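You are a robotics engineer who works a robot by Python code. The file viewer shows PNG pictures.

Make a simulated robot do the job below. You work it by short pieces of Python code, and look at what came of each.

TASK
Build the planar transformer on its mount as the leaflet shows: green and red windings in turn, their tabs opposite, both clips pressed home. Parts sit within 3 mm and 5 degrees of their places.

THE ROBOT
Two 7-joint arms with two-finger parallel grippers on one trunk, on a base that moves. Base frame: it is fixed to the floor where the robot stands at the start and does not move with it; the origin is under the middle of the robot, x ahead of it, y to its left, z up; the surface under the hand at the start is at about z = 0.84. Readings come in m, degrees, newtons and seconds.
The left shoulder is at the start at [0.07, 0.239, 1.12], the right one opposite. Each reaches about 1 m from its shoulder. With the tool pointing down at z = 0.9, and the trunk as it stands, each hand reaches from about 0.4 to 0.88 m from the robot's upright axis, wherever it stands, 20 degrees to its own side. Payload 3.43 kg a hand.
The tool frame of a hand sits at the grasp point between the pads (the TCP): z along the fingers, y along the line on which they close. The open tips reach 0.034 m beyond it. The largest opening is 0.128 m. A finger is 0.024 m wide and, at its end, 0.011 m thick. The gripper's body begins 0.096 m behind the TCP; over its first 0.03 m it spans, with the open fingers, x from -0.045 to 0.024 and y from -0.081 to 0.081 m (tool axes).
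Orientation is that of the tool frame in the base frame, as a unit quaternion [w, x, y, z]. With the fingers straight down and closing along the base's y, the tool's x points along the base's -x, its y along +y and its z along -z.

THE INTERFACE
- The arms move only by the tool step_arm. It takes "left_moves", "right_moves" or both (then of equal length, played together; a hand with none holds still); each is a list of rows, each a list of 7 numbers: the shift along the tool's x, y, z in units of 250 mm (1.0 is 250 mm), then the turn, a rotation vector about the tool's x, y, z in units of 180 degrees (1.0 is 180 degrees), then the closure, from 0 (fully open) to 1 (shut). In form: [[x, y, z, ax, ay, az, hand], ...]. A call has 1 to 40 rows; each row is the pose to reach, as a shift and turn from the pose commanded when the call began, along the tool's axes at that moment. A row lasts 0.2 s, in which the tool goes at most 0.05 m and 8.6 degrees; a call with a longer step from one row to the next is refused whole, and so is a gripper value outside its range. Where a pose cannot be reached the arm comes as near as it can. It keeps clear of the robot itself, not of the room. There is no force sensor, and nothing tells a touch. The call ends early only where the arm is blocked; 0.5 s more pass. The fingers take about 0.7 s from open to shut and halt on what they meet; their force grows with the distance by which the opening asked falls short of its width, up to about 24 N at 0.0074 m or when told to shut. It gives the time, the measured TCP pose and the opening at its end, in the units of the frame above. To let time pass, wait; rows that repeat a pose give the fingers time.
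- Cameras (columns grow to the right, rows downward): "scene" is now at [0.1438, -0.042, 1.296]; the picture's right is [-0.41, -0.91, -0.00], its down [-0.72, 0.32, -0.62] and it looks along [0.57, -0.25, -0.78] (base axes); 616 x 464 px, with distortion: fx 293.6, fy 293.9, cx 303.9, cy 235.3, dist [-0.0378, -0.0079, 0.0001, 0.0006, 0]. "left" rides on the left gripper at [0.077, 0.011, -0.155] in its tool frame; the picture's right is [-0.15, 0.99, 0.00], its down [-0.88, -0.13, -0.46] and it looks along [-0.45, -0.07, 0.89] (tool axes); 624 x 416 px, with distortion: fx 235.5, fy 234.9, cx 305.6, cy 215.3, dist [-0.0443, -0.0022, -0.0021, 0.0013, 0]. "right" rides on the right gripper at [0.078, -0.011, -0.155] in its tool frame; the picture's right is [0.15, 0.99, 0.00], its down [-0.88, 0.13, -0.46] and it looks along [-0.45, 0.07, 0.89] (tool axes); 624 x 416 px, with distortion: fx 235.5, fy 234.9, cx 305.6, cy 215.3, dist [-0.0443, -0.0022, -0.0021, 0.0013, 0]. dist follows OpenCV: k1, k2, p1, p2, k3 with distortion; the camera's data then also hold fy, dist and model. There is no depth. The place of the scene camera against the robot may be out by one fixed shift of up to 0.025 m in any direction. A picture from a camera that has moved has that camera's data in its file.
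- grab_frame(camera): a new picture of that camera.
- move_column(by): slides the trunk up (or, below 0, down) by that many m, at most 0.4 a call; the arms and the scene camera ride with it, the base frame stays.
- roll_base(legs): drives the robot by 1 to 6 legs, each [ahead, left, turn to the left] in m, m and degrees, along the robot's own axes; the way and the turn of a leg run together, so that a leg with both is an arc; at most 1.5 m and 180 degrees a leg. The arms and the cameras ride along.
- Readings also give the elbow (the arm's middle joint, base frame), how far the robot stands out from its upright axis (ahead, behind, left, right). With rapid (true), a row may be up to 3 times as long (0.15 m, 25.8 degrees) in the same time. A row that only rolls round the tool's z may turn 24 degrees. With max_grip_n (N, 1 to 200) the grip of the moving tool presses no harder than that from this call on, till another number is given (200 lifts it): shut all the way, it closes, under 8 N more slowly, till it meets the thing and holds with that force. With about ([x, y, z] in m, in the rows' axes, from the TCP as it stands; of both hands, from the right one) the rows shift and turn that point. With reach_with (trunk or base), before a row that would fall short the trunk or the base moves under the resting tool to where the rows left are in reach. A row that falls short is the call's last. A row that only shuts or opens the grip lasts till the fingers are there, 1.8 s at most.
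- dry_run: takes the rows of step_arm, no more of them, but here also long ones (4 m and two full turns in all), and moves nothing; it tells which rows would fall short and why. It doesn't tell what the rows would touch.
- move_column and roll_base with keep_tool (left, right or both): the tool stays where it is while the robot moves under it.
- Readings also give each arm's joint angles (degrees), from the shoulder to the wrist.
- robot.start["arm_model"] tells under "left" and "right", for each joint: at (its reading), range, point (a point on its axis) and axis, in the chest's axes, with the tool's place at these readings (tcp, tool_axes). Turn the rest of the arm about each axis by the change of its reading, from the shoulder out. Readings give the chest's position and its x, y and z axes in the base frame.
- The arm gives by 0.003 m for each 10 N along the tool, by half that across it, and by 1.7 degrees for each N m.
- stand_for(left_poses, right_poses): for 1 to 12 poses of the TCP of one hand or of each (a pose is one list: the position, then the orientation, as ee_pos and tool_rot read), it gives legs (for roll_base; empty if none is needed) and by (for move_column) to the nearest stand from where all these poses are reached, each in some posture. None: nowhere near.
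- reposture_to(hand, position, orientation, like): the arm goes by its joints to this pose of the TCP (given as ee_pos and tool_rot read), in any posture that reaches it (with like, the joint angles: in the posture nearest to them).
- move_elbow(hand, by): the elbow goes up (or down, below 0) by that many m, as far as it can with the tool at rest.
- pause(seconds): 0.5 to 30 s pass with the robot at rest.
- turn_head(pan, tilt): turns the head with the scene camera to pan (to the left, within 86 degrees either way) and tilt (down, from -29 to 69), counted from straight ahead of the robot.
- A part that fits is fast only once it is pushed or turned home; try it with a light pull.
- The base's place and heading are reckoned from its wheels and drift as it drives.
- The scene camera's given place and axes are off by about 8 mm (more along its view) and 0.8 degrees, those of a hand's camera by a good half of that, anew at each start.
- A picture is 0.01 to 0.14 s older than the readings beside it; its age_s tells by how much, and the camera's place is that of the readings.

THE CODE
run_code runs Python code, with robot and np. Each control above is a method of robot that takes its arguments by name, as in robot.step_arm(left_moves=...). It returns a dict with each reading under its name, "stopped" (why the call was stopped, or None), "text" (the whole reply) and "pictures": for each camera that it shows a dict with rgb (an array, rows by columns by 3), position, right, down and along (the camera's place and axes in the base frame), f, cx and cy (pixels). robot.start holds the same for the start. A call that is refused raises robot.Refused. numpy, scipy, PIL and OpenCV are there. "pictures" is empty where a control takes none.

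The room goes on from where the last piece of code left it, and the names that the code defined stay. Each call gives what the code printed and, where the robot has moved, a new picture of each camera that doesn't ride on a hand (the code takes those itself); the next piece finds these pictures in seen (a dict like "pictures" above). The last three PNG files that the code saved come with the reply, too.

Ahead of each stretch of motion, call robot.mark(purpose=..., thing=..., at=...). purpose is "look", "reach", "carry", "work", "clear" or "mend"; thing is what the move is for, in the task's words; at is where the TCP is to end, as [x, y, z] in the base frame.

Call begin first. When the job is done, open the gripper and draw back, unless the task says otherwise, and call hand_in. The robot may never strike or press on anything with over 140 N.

Request:
begin()

```text
The code runs in /workdir/runs/start0.
t: 0.0
left_ee_pos: [0.5204, -0.0454, 1.184]
left_tool_rot: [0.0, -0.001, 1.0, 0.0]
left_finger_gap: 0.128
left_joint angles: [114.0, 8.0, -75.1, 85.7, -66.5, 108.5, -95.1]
left_elbow: [0.4597, 0.2708, 1.3056]
right_ee_pos: [0.4258, -0.428, 1.084]
right_tool_rot: [-0.001, 0.0, 1.0, 0.001]
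right_finger_gap: 0.1281
right_joint angles: [-8.1, 120.7, 20.7, 120.1, -58.4, 83.7, -143.8]
right_elbow: [0.1344, -0.6022, 1.3415]
trunk travel left (down, up): [-0.6, 0.34]
robot x, y, heading: [0.0019, -0.0013, -0.0]
stands out: [0.571, 0.299, 0.338, 0.692]
chest position: [0.0037, -0.001, 1.12]
chest axes: [[1.0, 0.0, -0.0033], [0.0, 1.0, 0.0018], [0.0033, -0.0018, 1.0]]
head pan, tilt: [-23.9, 51.4]
at 0 s; pictures: scene
```

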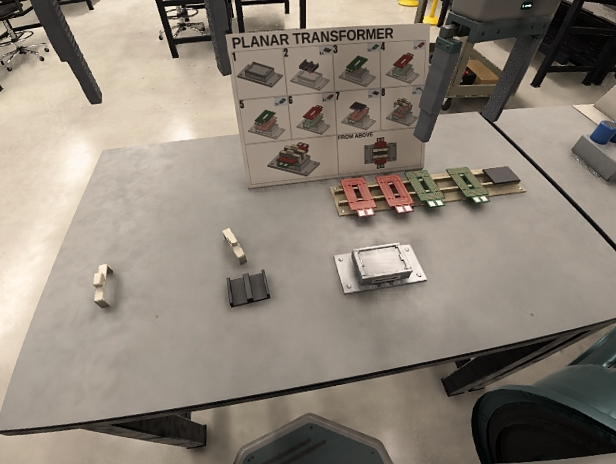

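```python
from PIL import Image
import cv2, json
print(robot.start.keys())
for k,v in robot.start.items():
    if k not in('pictures',): print(k, v)
def save(p,name,scale=1,box=None):
    im=Image.fromarray(p['rgb'] if isinstance(p,dict) else p)
    if box: im=im.crop(box)
    if scale!=1: im=im.resize((int(im.width*scale),int(im.height*scale)),Image.LANCZOS)
    im.save(name)
S=robot.grab_frame(camera='scene'); print(S.keys()); S=S['pictures']['scene']
print({k:v for k,v in S.items() if k!='rgb'})
L=robot.grab_frame(camera='left')['pictures']['left']
R=robot.grab_frame(camera='right')['pictures']['right']
save(S,'s_leaf.png',5,(220,15,440,195))
save(L,'l.png',2); save(R,'r.png',2)
```

```text
dict_keys(['stopped', 'text', 't', 'left_ee_pos', 'left_tool_rot', 'left_finger_gap', 'left_joint angles', 'left_elbow', 'right_ee_pos', 'right_tool_rot', 'right_finger_gap', 'right_joint angles', 'right_elbow', 'trunk travel left (down, up)', 'robot x, y, heading', 'stands out', 'chest position', 'chest axes', 'head pan, tilt', 'pictures', 'arm_model'])
stopped None
text t: 0.0
left_ee_pos: [0.5204, -0.0454, 1.184]
left_tool_rot: [0.0, -0.001, 1.0, 0.0]
left_finger_gap: 0.128
left_joint angles: [114.0, 8.0, -75.1, 85.7, -66.5, 108.5, -95.1]
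left_elbow: [0.4597, 0.2708, 1.3056]
right_ee_pos: [0.4258, -0.428, 1.084]
right_tool_rot: [-0.001, 0.0, 1.0, 0.001]
right_finger_gap: 0.1281
right_joint angles: [-8.1, 120.7, 20.7, 120.1, -58.4, 83.7, -143.8]
right_elbow: [0.1344, -0.6022, 1.3415]
trunk travel left (down, up): [-0.6, 0.34]
robot x, y, heading: [0.0019, -0.0013, -0.0]
stands out: [0.571, 0.299, 0.338, 0.692]
chest position: [0.0037, -0.001, 1.12]
chest axes: [[1.0, 0.0, -0.0033], [0.0, 1.0, 0.0018], [0.0033, -0.0018, 1.0]]
head pan, tilt: [-23.9, 51.4]
t 0.0
left_ee_pos [0.5204, -0.0454, 1.184]
left_tool_rot [0.0, -0.001, 1.0, 0.0]
left_finger_gap 0.128
left_joint angles [114.0, 8.0, -75.1, 85.7, -66.5, 108.5, -95.1]
left_elbow [0.4597, 0.2708, 1.3056]
right_ee_pos [0.4258, -0.428, 1.084]
right_tool_rot [-0.001, 0.0, 1.0, 0.001]
right_finger_gap 0.1281
right_joint angles [-8.1, 120.7, 20.7, 120.1, -58.4, 83.7, -143.8]
right_elbow [0.1344, -0.6022, 1.3415]
trunk travel left (down, up) [-0.6, 0.34]
robot x, y, heading [0.0019, -0.0013, -0.0]
stands out [0.571, 0.299, 0.338, 0.692]
chest position [0.0037, -0.001, 1.12]
chest axes [[1.0, 0.0, -0.0033], [0.0, 1.0, 0.0018], [0.0033, -0.0018, 1.0]]
head pan, tilt [-23.9, 51.4]
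arm_model {'left': {'at': [114.03, 7.96, -75.13, 85.73, -66.49, 108.47, -95.12], 'range': [[-66.0, 170.0], [-23.0, 147.0], [-147.0, 147.0], [2.0, 144.0], [-164.0, 164.0], [-115.0, 115.0], [-172.0, 172.0]], 'point': [[0.0663, 0.1653, 0.0003], [0.0663, 0.2415, 0.0001], [0.1823, 0.2593, 0.0523], [0.4537, 0.2698, 0.1836], [0.4921, 0.175, 0.2306], [0.5113, -0.041, 0.3038], [0.5116, -0.0411, 0.2489]], 'axis': [[0.0, -1.0, 0.0018], [-0.4103, 0.0016, 0.9119], [-0.9032, -0.1391, -0.4061], [0.429, -0.2557, -0.8664], [-0.0838, 0.9437, -0.32], [0.9959, 0.0905, 0.006], [-0.0063, 0.0028, 1.0]], 'slides': [False, False, False, False, False, False, False], 'tcp': [0.5128, -0.0416, 0.0679], 'tool_axes': [[-1.0, -0.0013, -0.0063], [-0.0013, 1.0, -0.0029], [0.0063, -0.0028, -1.0]]}, 'right': {'at': [-8.14, 120.7, 20.68, 120.11, -58.44, 83.72, -143.8], 'range': [[-66.0, 170.0], [-23.0, 147.0], [-147.0, 147.0], [2.0, 144.0], [-164.0, 164.0], [-115.0, 115.0], [-172.0, 172.0]], 'point': [[0.0663, -0.1613, 0.0009], [0.0663, -0.2374, 0.001], [0.0753, -0.3478, 0.0662], [0.1281, -0.5995, 0.2239], [0.2324, -0.5575, 0.2296], [0.4161, -0.4231, 0.2052], [0.4163, -0.4233, 0.1502]], 'axis': [[0.0, -1.0, 0.0018], [-0.9904, 0.0003, 0.1382], [0.0706, -0.8589, 0.5072], [-0.2386, 0.4792, 0.8446], [0.8024, 0.5872, -0.1065], [-0.591, 0.8067, -0.005], [0.0054, -0.0023, -1.0]], 'slides': [False, False, False, False, False, False, False], 'tcp': [0.4173, -0.4237, -0.0308], 'tool_axes': [[-1.0, -0.0004, -0.0054], [-0.0004, 1.0, -0.0023], [0.0054, -0.0023, -1.0]]}}
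dict_keys(['stopped', 'text', 'taken', 'pictures'])
{'position': array([ 0.1438, -0.042 ,  1.296 ]), 'right': array([-4.052e-01, -9.142e-01, -3.000e-04]), 'down': array([-0.7161,  0.3176, -0.6215]), 'along': array([ 0.5683, -0.2516, -0.7834]), 'f': 293.6, 'cx': 303.9, 'cy': 235.3, 'fy': 293.9, 'dist': array([-0.0378, -0.0079,  0.0001,  0.0006,  0.    ]), 'model': 'radial', 'age_s': 0.045}
at 0 s; pictures: s_leaf.png, l.png, r.png
```

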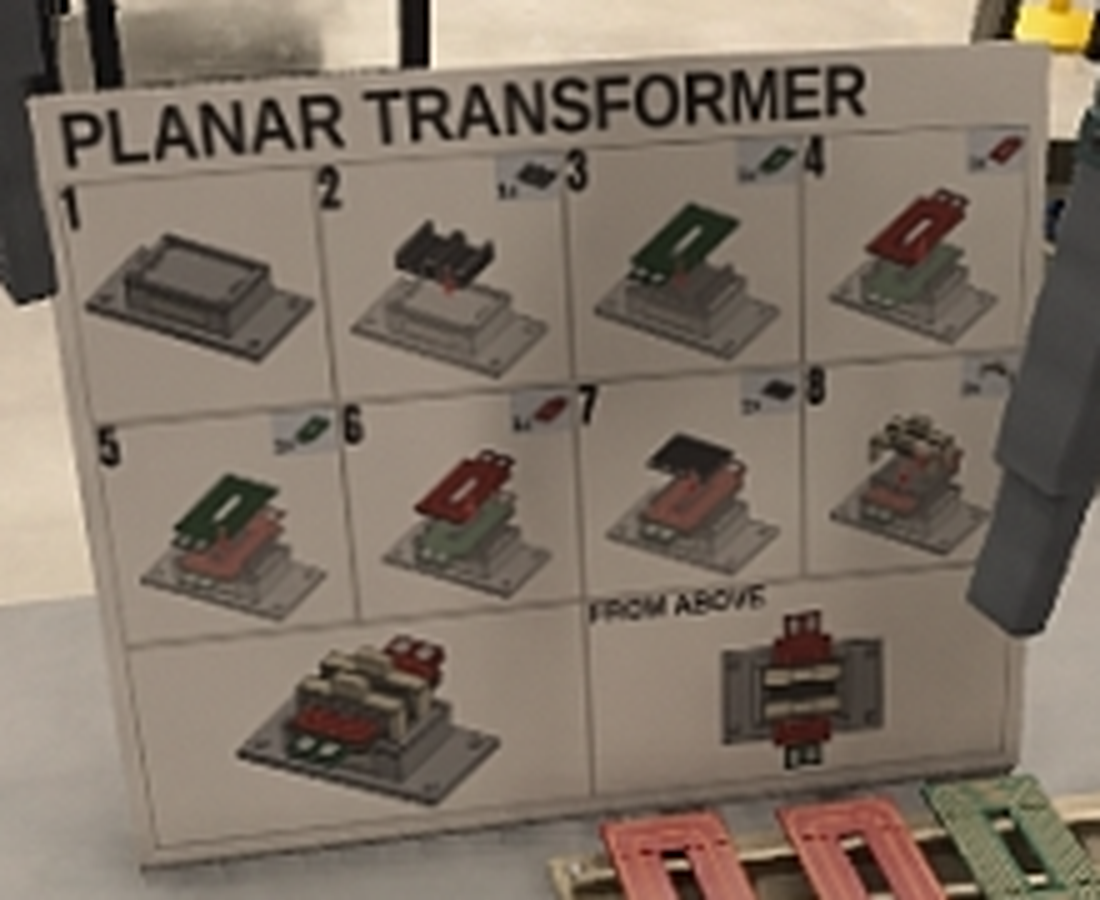

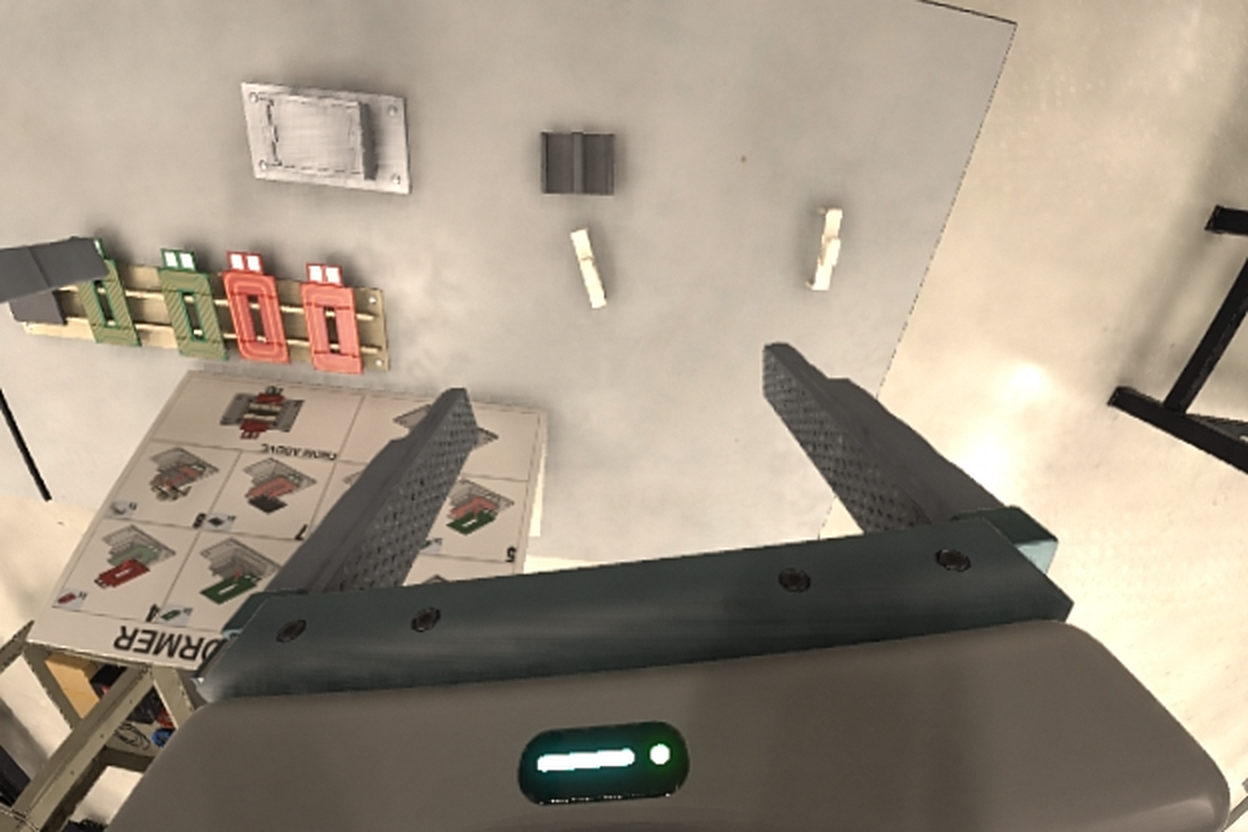

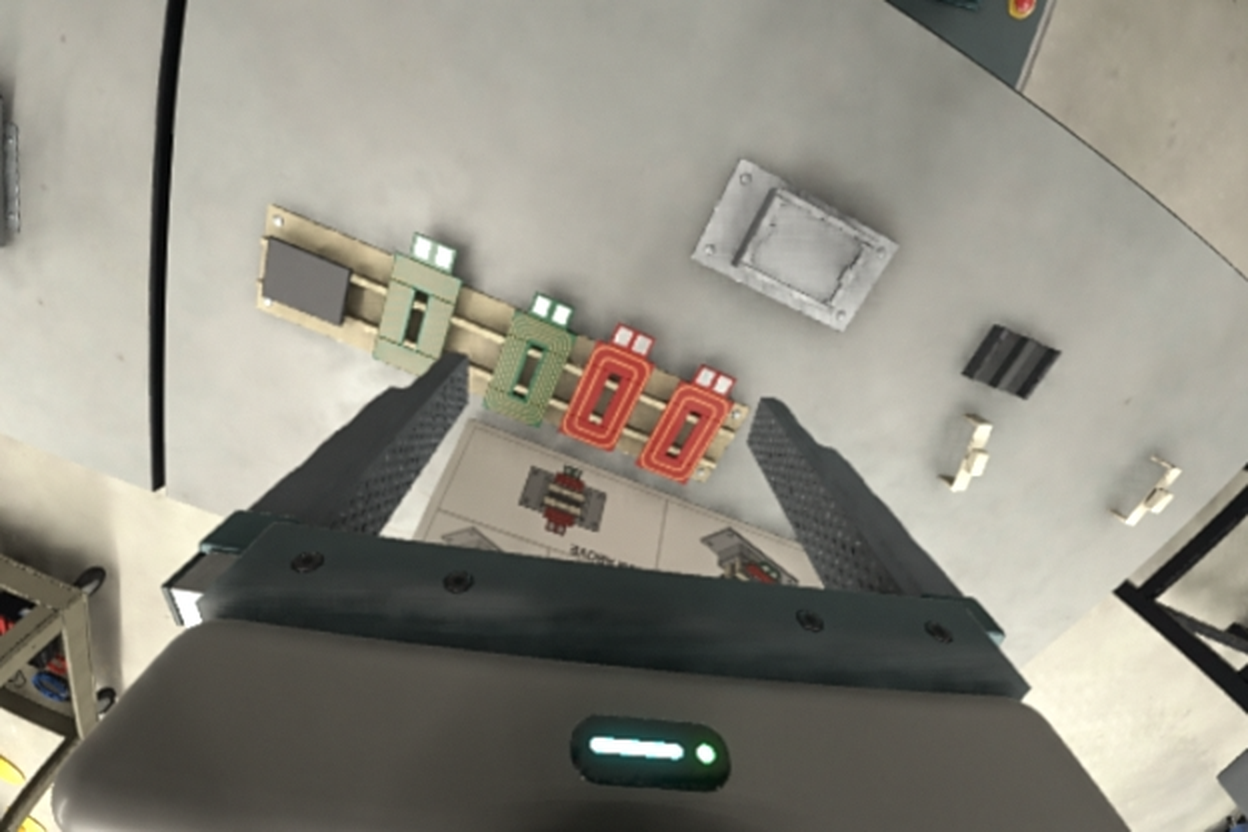

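```python
from scipy.spatial.transform import Rotation as Rot
def Kd(p):
    return np.array([[p['f'],0,p['cx']],[0,p.get('fy',p['f']),p['cy']],[0,0,1.]]), np.array(p['dist'],float)
def Rc(p): return np.array([p['right'],p['down'],p['along']],float)
def proj(p,X):
    X=np.atleast_2d(np.array(X,float)); c=(X-p['position'])@Rc(p).T
    x=c[:,0]/c[:,2]; y=c[:,1]/c[:,2]; K,d=Kd(p); r2=x*x+y*y
    rad=1+d[0]*r2+d[1]*r2*r2+d[4]*r2**3
    xd=x*rad+2*d[2]*x*y+d[3]*(r2+2*x*x); yd=y*rad+d[2]*(r2+2*y*y)+2*d[3]*x*y
    return np.stack([K[0,0]*xd+K[0,2],K[1,1]*yd+K[1,2]],1)
def ray(p,uv):
    K,d=Kd(p); n=cv2.undistortPointsIter(np.array(uv,float).reshape(-1,1,2),K,d,None,None,(3,50,1e-9)).reshape(-1,2)
    v=np.c_[n,np.ones(len(n))]@np.linalg.inv(Rc(p)).T
    return v/np.linalg.norm(v,axis=1,keepdims=True)
def onz(p,uv,z):
    v=ray(p,uv); t=(z-p['position'][2])/v[:,2]
    return p['position']+v*t[:,None]
def tri(obs):
    A=np.zeros((3,3));b=np.zeros(3)
    for p,uv in obs:
        v=ray(p,uv)[0];M=np.eye(3)-np.outer(v,v);A+=M;b+=M@p['position']
    X=np.linalg.solve(A,b)
    return X,[np.round(proj(p,X)[0]-uv,1) for p,uv in obs]
def ortho(p,c,z,half=(0.1,0.1),res=0.00025,yaw=0,grid=0.01):
    # picture up = +x (turned by yaw), picture left = +y
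    n0=int(2*half[0]/res);n1=int(2*half[1]/res)
    a=half[0]-(np.arange(n0)+.5)*res; b=half[1]-(np.arange(n1)+.5)*res
    A,B=np.meshgrid(a,b,indexing='ij'); cs,sn=np.cos(np.radians(yaw)),np.sin(np.radians(yaw))
    X=np.stack([c[0]+A*cs-B*sn,c[1]+A*sn+B*cs,np.full_like(A,z)],-1)
    uv=proj(p,X.reshape(-1,3)).reshape(n0,n1,2).astype(np.float32)
    im=cv2.remap(p['rgb'],uv[...,0],uv[...,1],cv2.INTER_CUBIC)
    if grid:
        for g in np.arange(-50,51)*grid:
            i=int(round((half[0]-g)/res)); j=int(round((half[1]-g)/res))
            if 0<=i<n0:
                cv2.line(im,(0,i),(8,i),(255,255,0),1); cv2.putText(im,'%d'%round(g*1000),(10,i+4),0,0.35,(255,255,0),1)
            if 0<=j<n1:
                cv2.line(im,(j,0),(j,8),(255,255,0),1); cv2.putText(im,'%d'%round(g*1000),(j-10,20),0,0.35,(255,255,0),1)
    return im
S2=robot.grab_frame(camera='scene')['pictures']['scene']
print(np.abs(S2['rgb'].astype(int)-S['rgb']).mean())
for n,p in (('s',S),('l',L),('r',R)):
    print({k:v for k,v in p.items() if k!='rgb'})
    save(ortho(p,(0.45,-0.2),0.84,(0.2,0.38),0.0006,grid=0.05),'o%s.png'%n)
```

```text
0.8003724902970593
{'position': array([ 0.1438, -0.042 ,  1.296 ]), 'right': array([-4.052e-01, -9.142e-01, -3.000e-04]), 'down': array([-0.7161,  0.3176, -0.6215]), 'along': array([ 0.5683, -0.2516, -0.7834]), 'f': 293.6, 'cx': 303.9, 'cy': 235.3, 'fy': 293.9, 'dist': array([-0.0378, -0.0079,  0.0001,  0.0006,  0.    ]), 'model': 'radial', 'age_s': 0.045}
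{'position': array([ 0.4426, -0.0358,  1.3386]), 'right': array([0.1443, 0.9895, 0.0011]), 'down': array([ 0.8812, -0.129 ,  0.4549]), 'along': array([ 0.4503, -0.0647, -0.8905]), 'f': 235.5, 'cx': 305.6, 'cy': 215.3, 'fy': 234.9, 'dist': array([-0.0443, -0.0022, -0.0021,  0.0013,  0.    ]), 'model': 'radial', 'age_s': 0.039}
{'position': array([ 0.3466, -0.4404,  1.2387]), 'right': array([-0.1474,  0.9891,  0.0015]), 'down': array([0.8808, 0.1306, 0.4551]), 'along': array([ 0.4499,  0.0683, -0.8904]), 'f': 235.5, 'cx': 305.6, 'cy': 215.3, 'fy': 234.9, 'dist': array([-0.0443, -0.0022, -0.0021,  0.0013,  0.    ]), 'model': 'radial', 'age_s': 0.025}
at 0 s; pictures: os.png, ol.png, or.png
```

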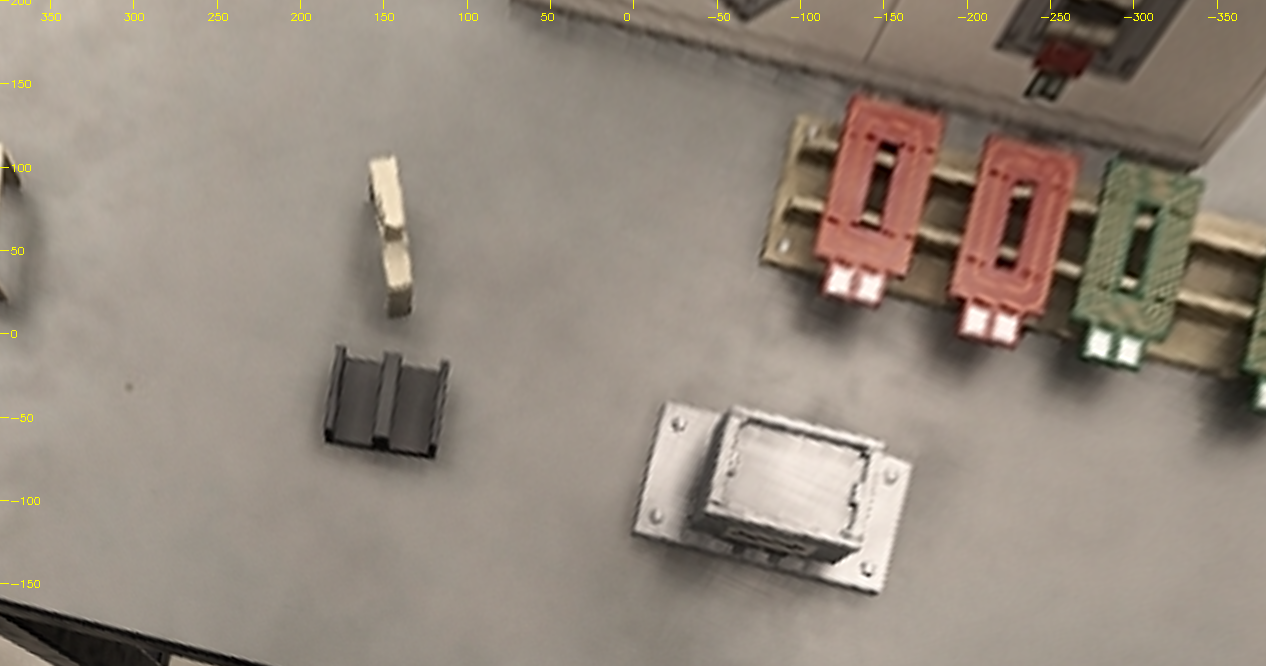

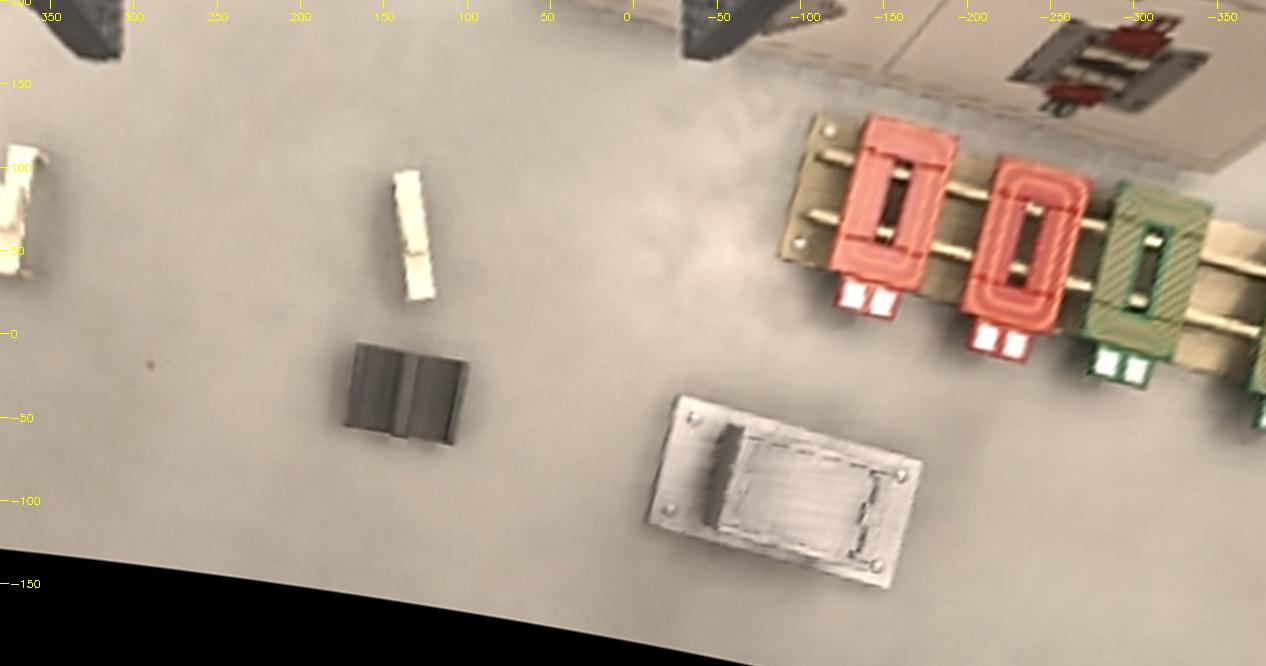

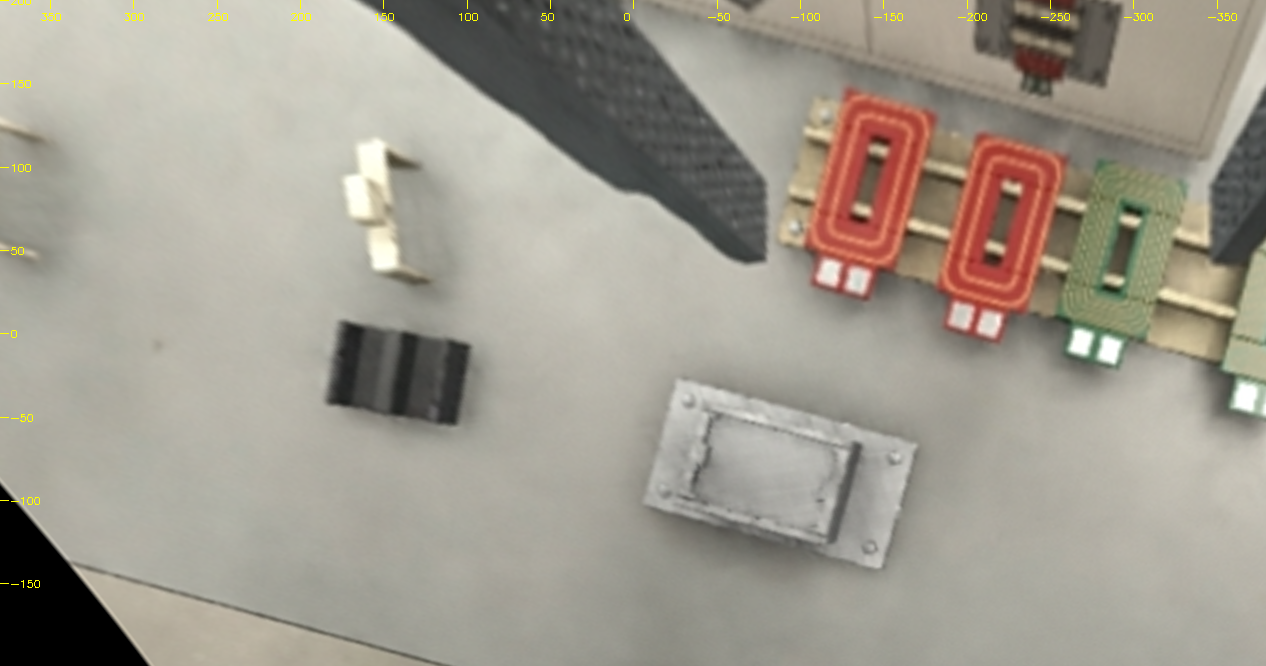

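```python
def avg(cam,n=6):
    ps=[robot.grab_frame(camera=cam)['pictures'][cam] for i in range(n)]
    p=dict(ps[-1]); p['rgb']=np.clip(np.mean([q['rgb'].astype(float) for q in ps],0)+.5,0,255).astype(np.uint8); return p
S=avg('scene');L=avg('left');R=avg('right')
def crop(p,box,s):
    im=Image.fromarray(p['rgb']).crop(box); return np.array(im.resize((im.width*s,im.height*s),Image.BICUBIC))
def tile(ims,cols):
    h=max(i.shape[0] for i in ims);w=max(i.shape[1] for i in ims);rows=-(-len(ims)//cols)
    o=np.zeros((rows*h,cols*w,3),np.uint8)
    for k,i in enumerate(ims): o[k//cols*h:k//cols*h+i.shape[0],k%cols*w:k%cols*w+i.shape[1]]=i
    return o
save(tile([crop(S,(325,230,435,305),7),crop(R,(335,70,455,170),6),crop(L,(110,30,215,105),7),crop(S,(205,220,285,315),6)],2),'a.png')
save(tile([crop(S,(80,255,130,315),9),crop(R,(455,195,505,255),9),crop(R,(548,215,598,275),9),crop(L,(390,95,440,155),9),crop(S,(210,215,260,275),9),crop(R,(478,150,538,210),9)],3),'b.png')
save(tile([crop(S,(325,155,535,225),6),crop(R,(120,95,385,245),5)],1),'c.png')
```

```text
at 0 s; pictures: a.png, b.png, c.png
```

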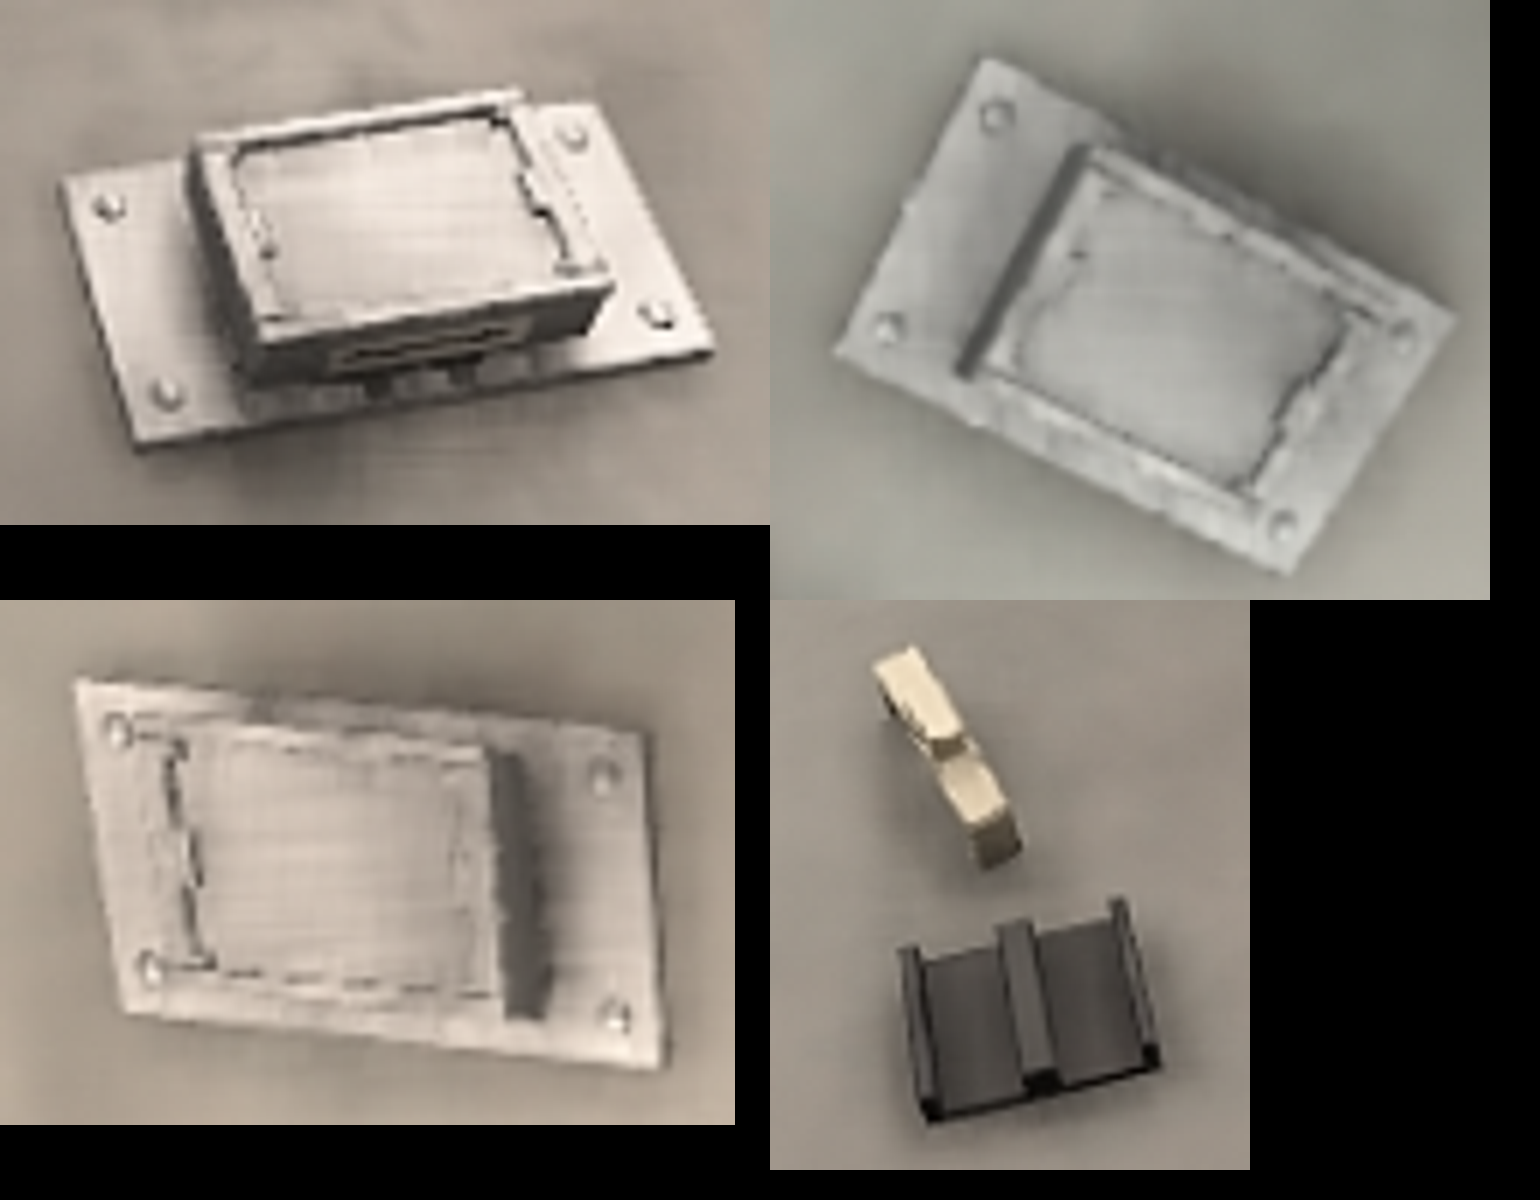

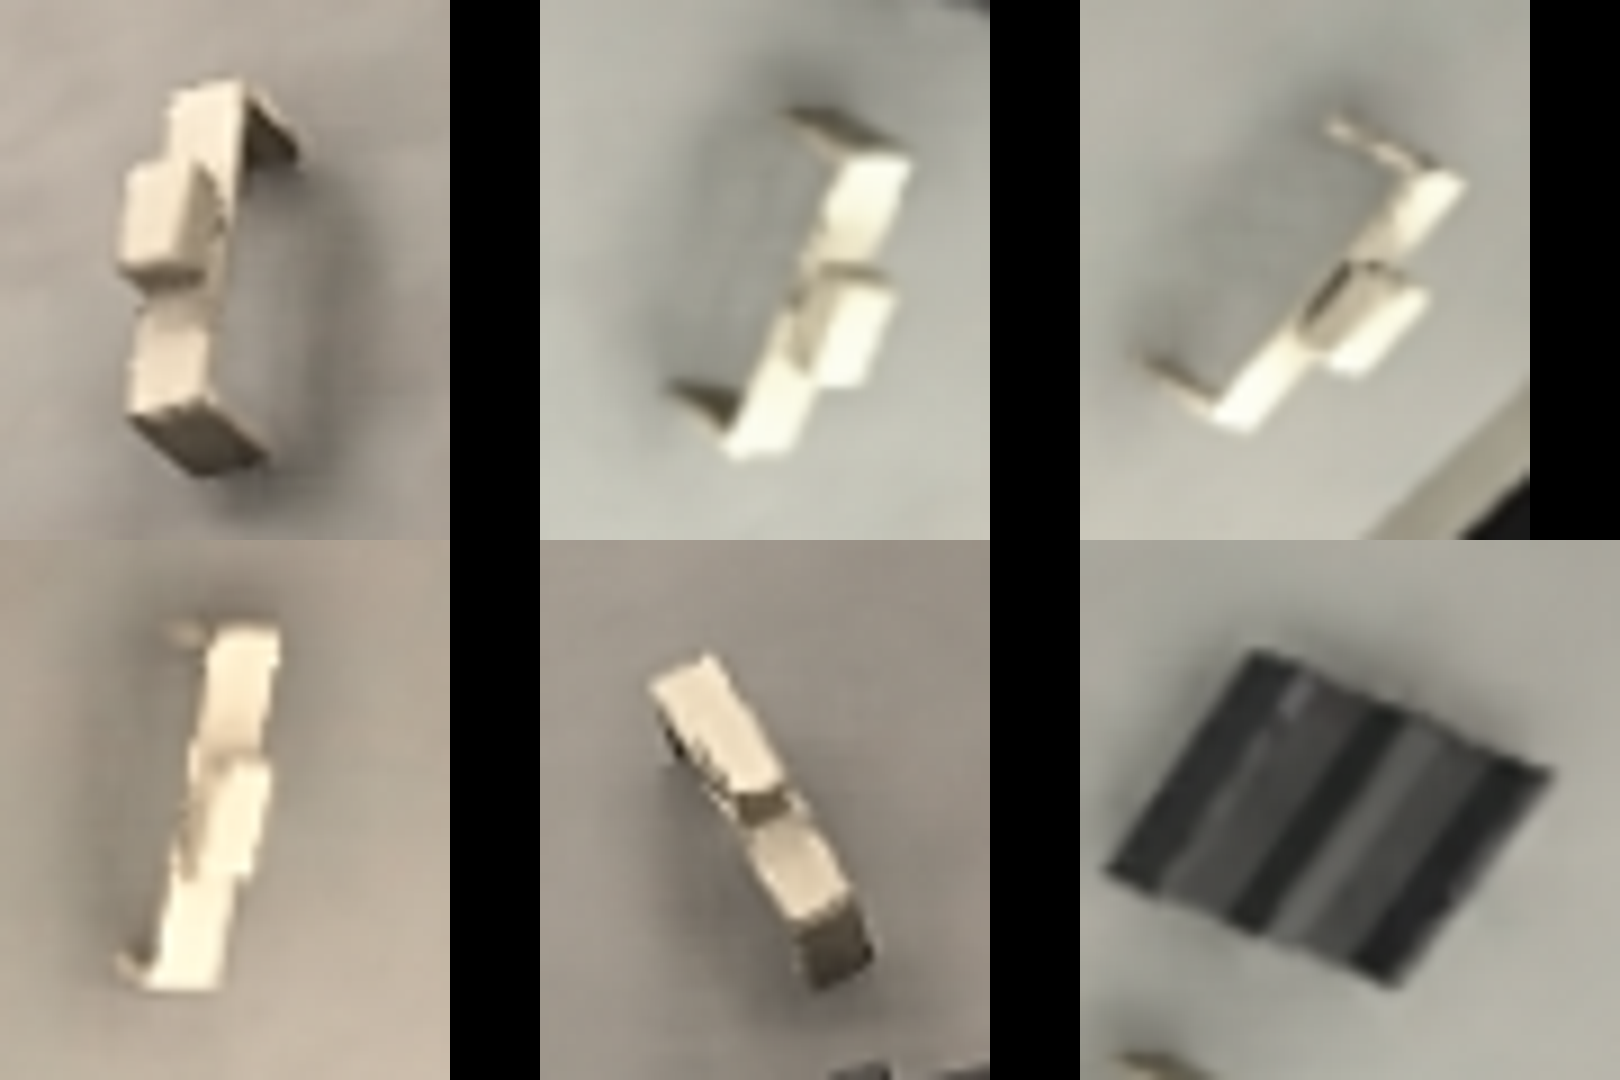

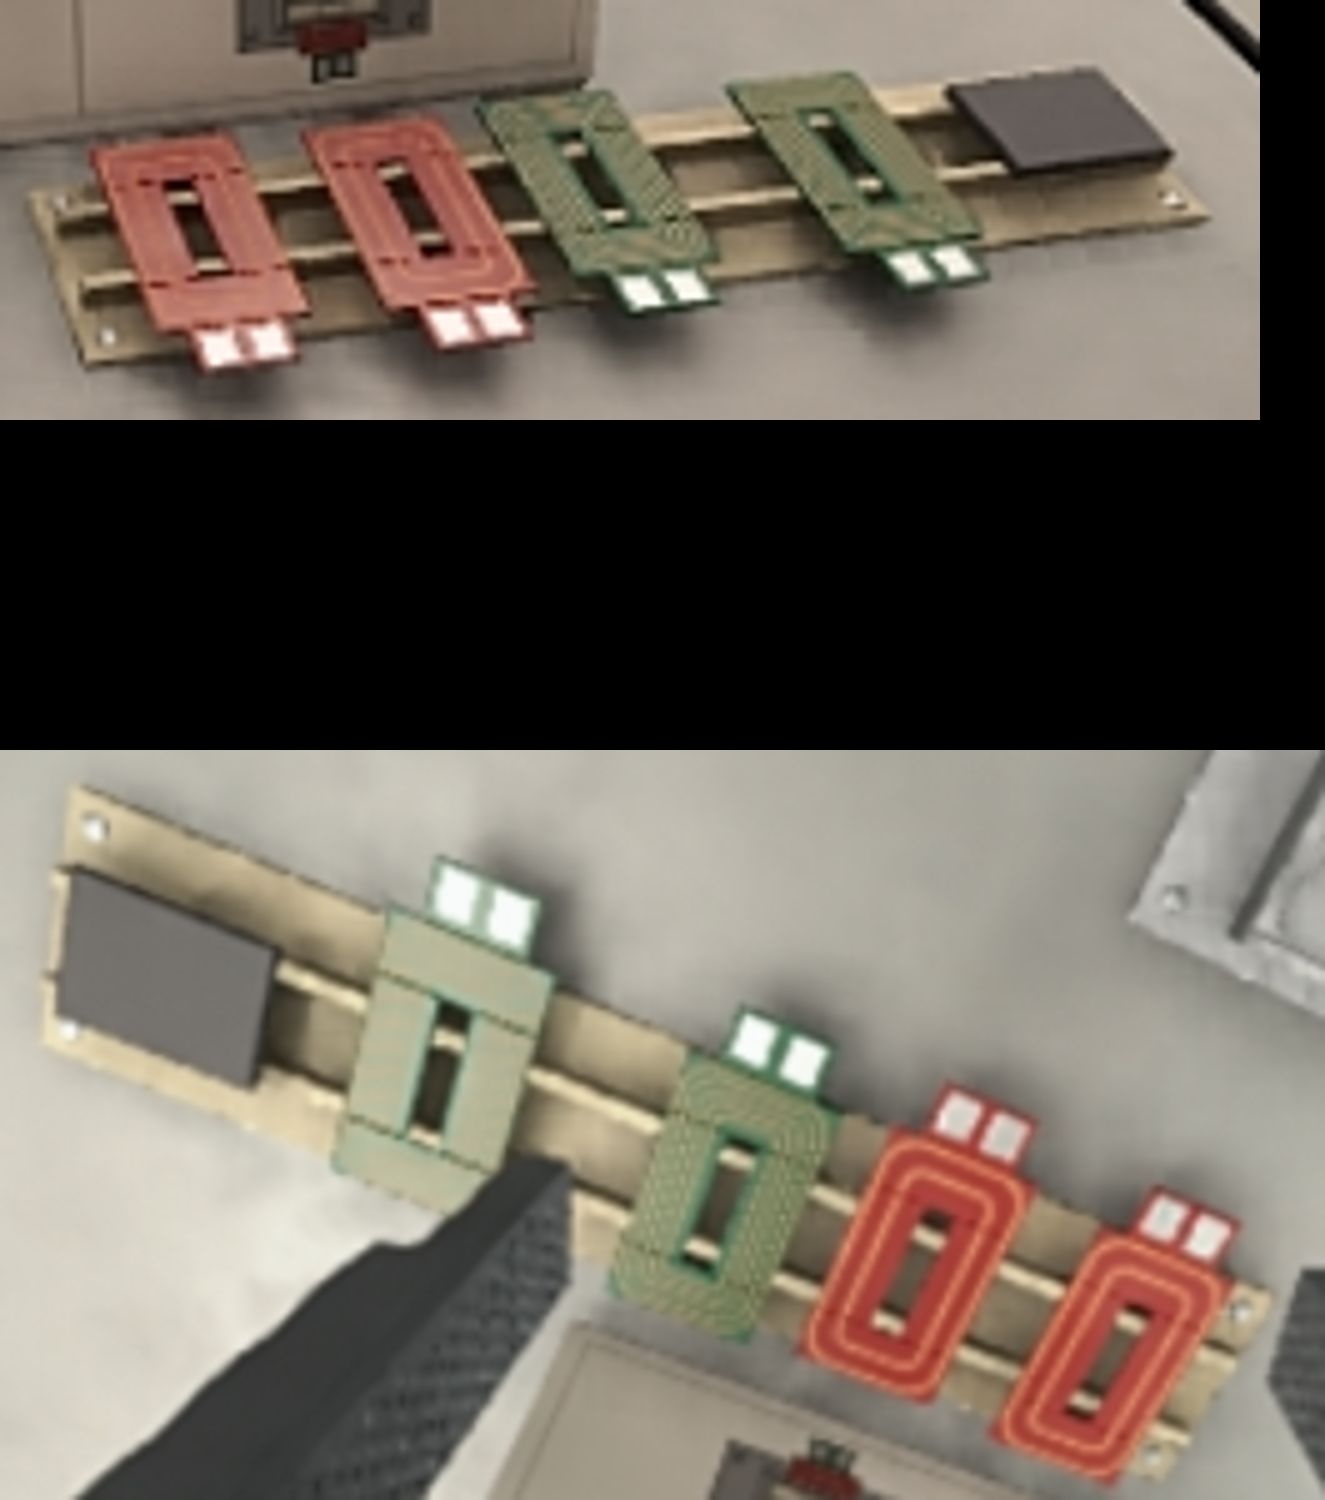

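```python
def pose_of(rep,h): 
    q=rep[h+'_tool_rot']; return np.array(rep[h+'_ee_pos'],float), Rot.from_quat([q[1],q[2],q[3],q[0]]).as_matrix()
def cropm(p,box,s,pts=None,lines=None,ticks=True,gain=None):
    im=crop(p,box,s).copy()
    if gain:
        lo,hi=gain; im=np.clip((im.astype(float)-lo)*255/(hi-lo),0,255).astype(np.uint8)
    f=lambda uv:(int(round(((uv[0]+.5-box[0])*s-.5)*16)),int(round(((uv[1]+.5-box[1])*s-.5)*16)))
    if pts is not None:
        for uv in pts: cv2.circle(im,f(uv),32,(255,0,255),-1,cv2.LINE_AA,4)
    if lines is not None:
        for a,b in lines: cv2.line(im,f(a),f(b),(0,255,255),1,cv2.LINE_AA,4)
    if ticks:
        for u in range(-(-box[0]//10)*10,box[2],10):
            x=int((u+.5-box[0])*s); cv2.line(im,(x,0),(x,6),(255,255,0),1); cv2.putText(im,str(u),(x-12,18),0,0.38,(255,255,0),1)
        for v in range(-(-box[1]//10)*10,box[3],10):
            y=int((v+.5-box[1])*s); cv2.line(im,(0,y),(6,y),(255,255,0),1); cv2.putText(im,str(v),(8,y+4),0,0.38,(255,255,0),1)
    return im
ims=[]
for h,p in (('left',L),('right',R)):
    t,M=pose_of(robot.start,h)
    print(h,(p['position']-t)@M,Rc(p)@M)
    for sg in (-1,1):
        P=np.array([[x,sg*y,0.034] for x in(-.012,.012) for y in(.064,.075)])
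        uv=proj(p,t+P@M.T); c=uv.mean(0).astype(int)
        ims.append(cropm(p,(c[0]-35,c[1]-20,c[0]+35,c[1]+50),10,pts=uv))
save(tile(ims,2),'a.png')
# leaflet rectified
src=np.float32([[225.5,34.5],[429,23.5],[423.5,168.5],[248.5,187.5]]);dst=np.float32([[0,0],[1500,0],[1500,1300],[0,1300]])
H=cv2.getPerspectiveTransform(src,dst)
save(cv2.warpPerspective(S['rgb'],H,(1500,1300),flags=cv2.INTER_LANCZOS4),'b.png')
save(np.rot90(crop(L,(10,180,280,340),6),2),'c.png')
```

```text
left [ 0.07778064  0.00975558 -0.1546    ] [[-0.14627871  0.98920942 -0.0011    ]
 [-0.88094024 -0.13076214 -0.4549    ]
 [-0.4501697  -0.06560047  0.8905    ]]
right [ 0.07950927 -0.01209073 -0.15456578] [[ 1.47400727e-01  9.89100727e-01  7.73001454e-04]
 [-8.79888301e-01  1.31511699e-01 -4.56598577e-01]
 [-4.51680033e-01  6.65199668e-02  8.89633240e-01]]
at 0 s; pictures: a.png, b.png, c.png
```

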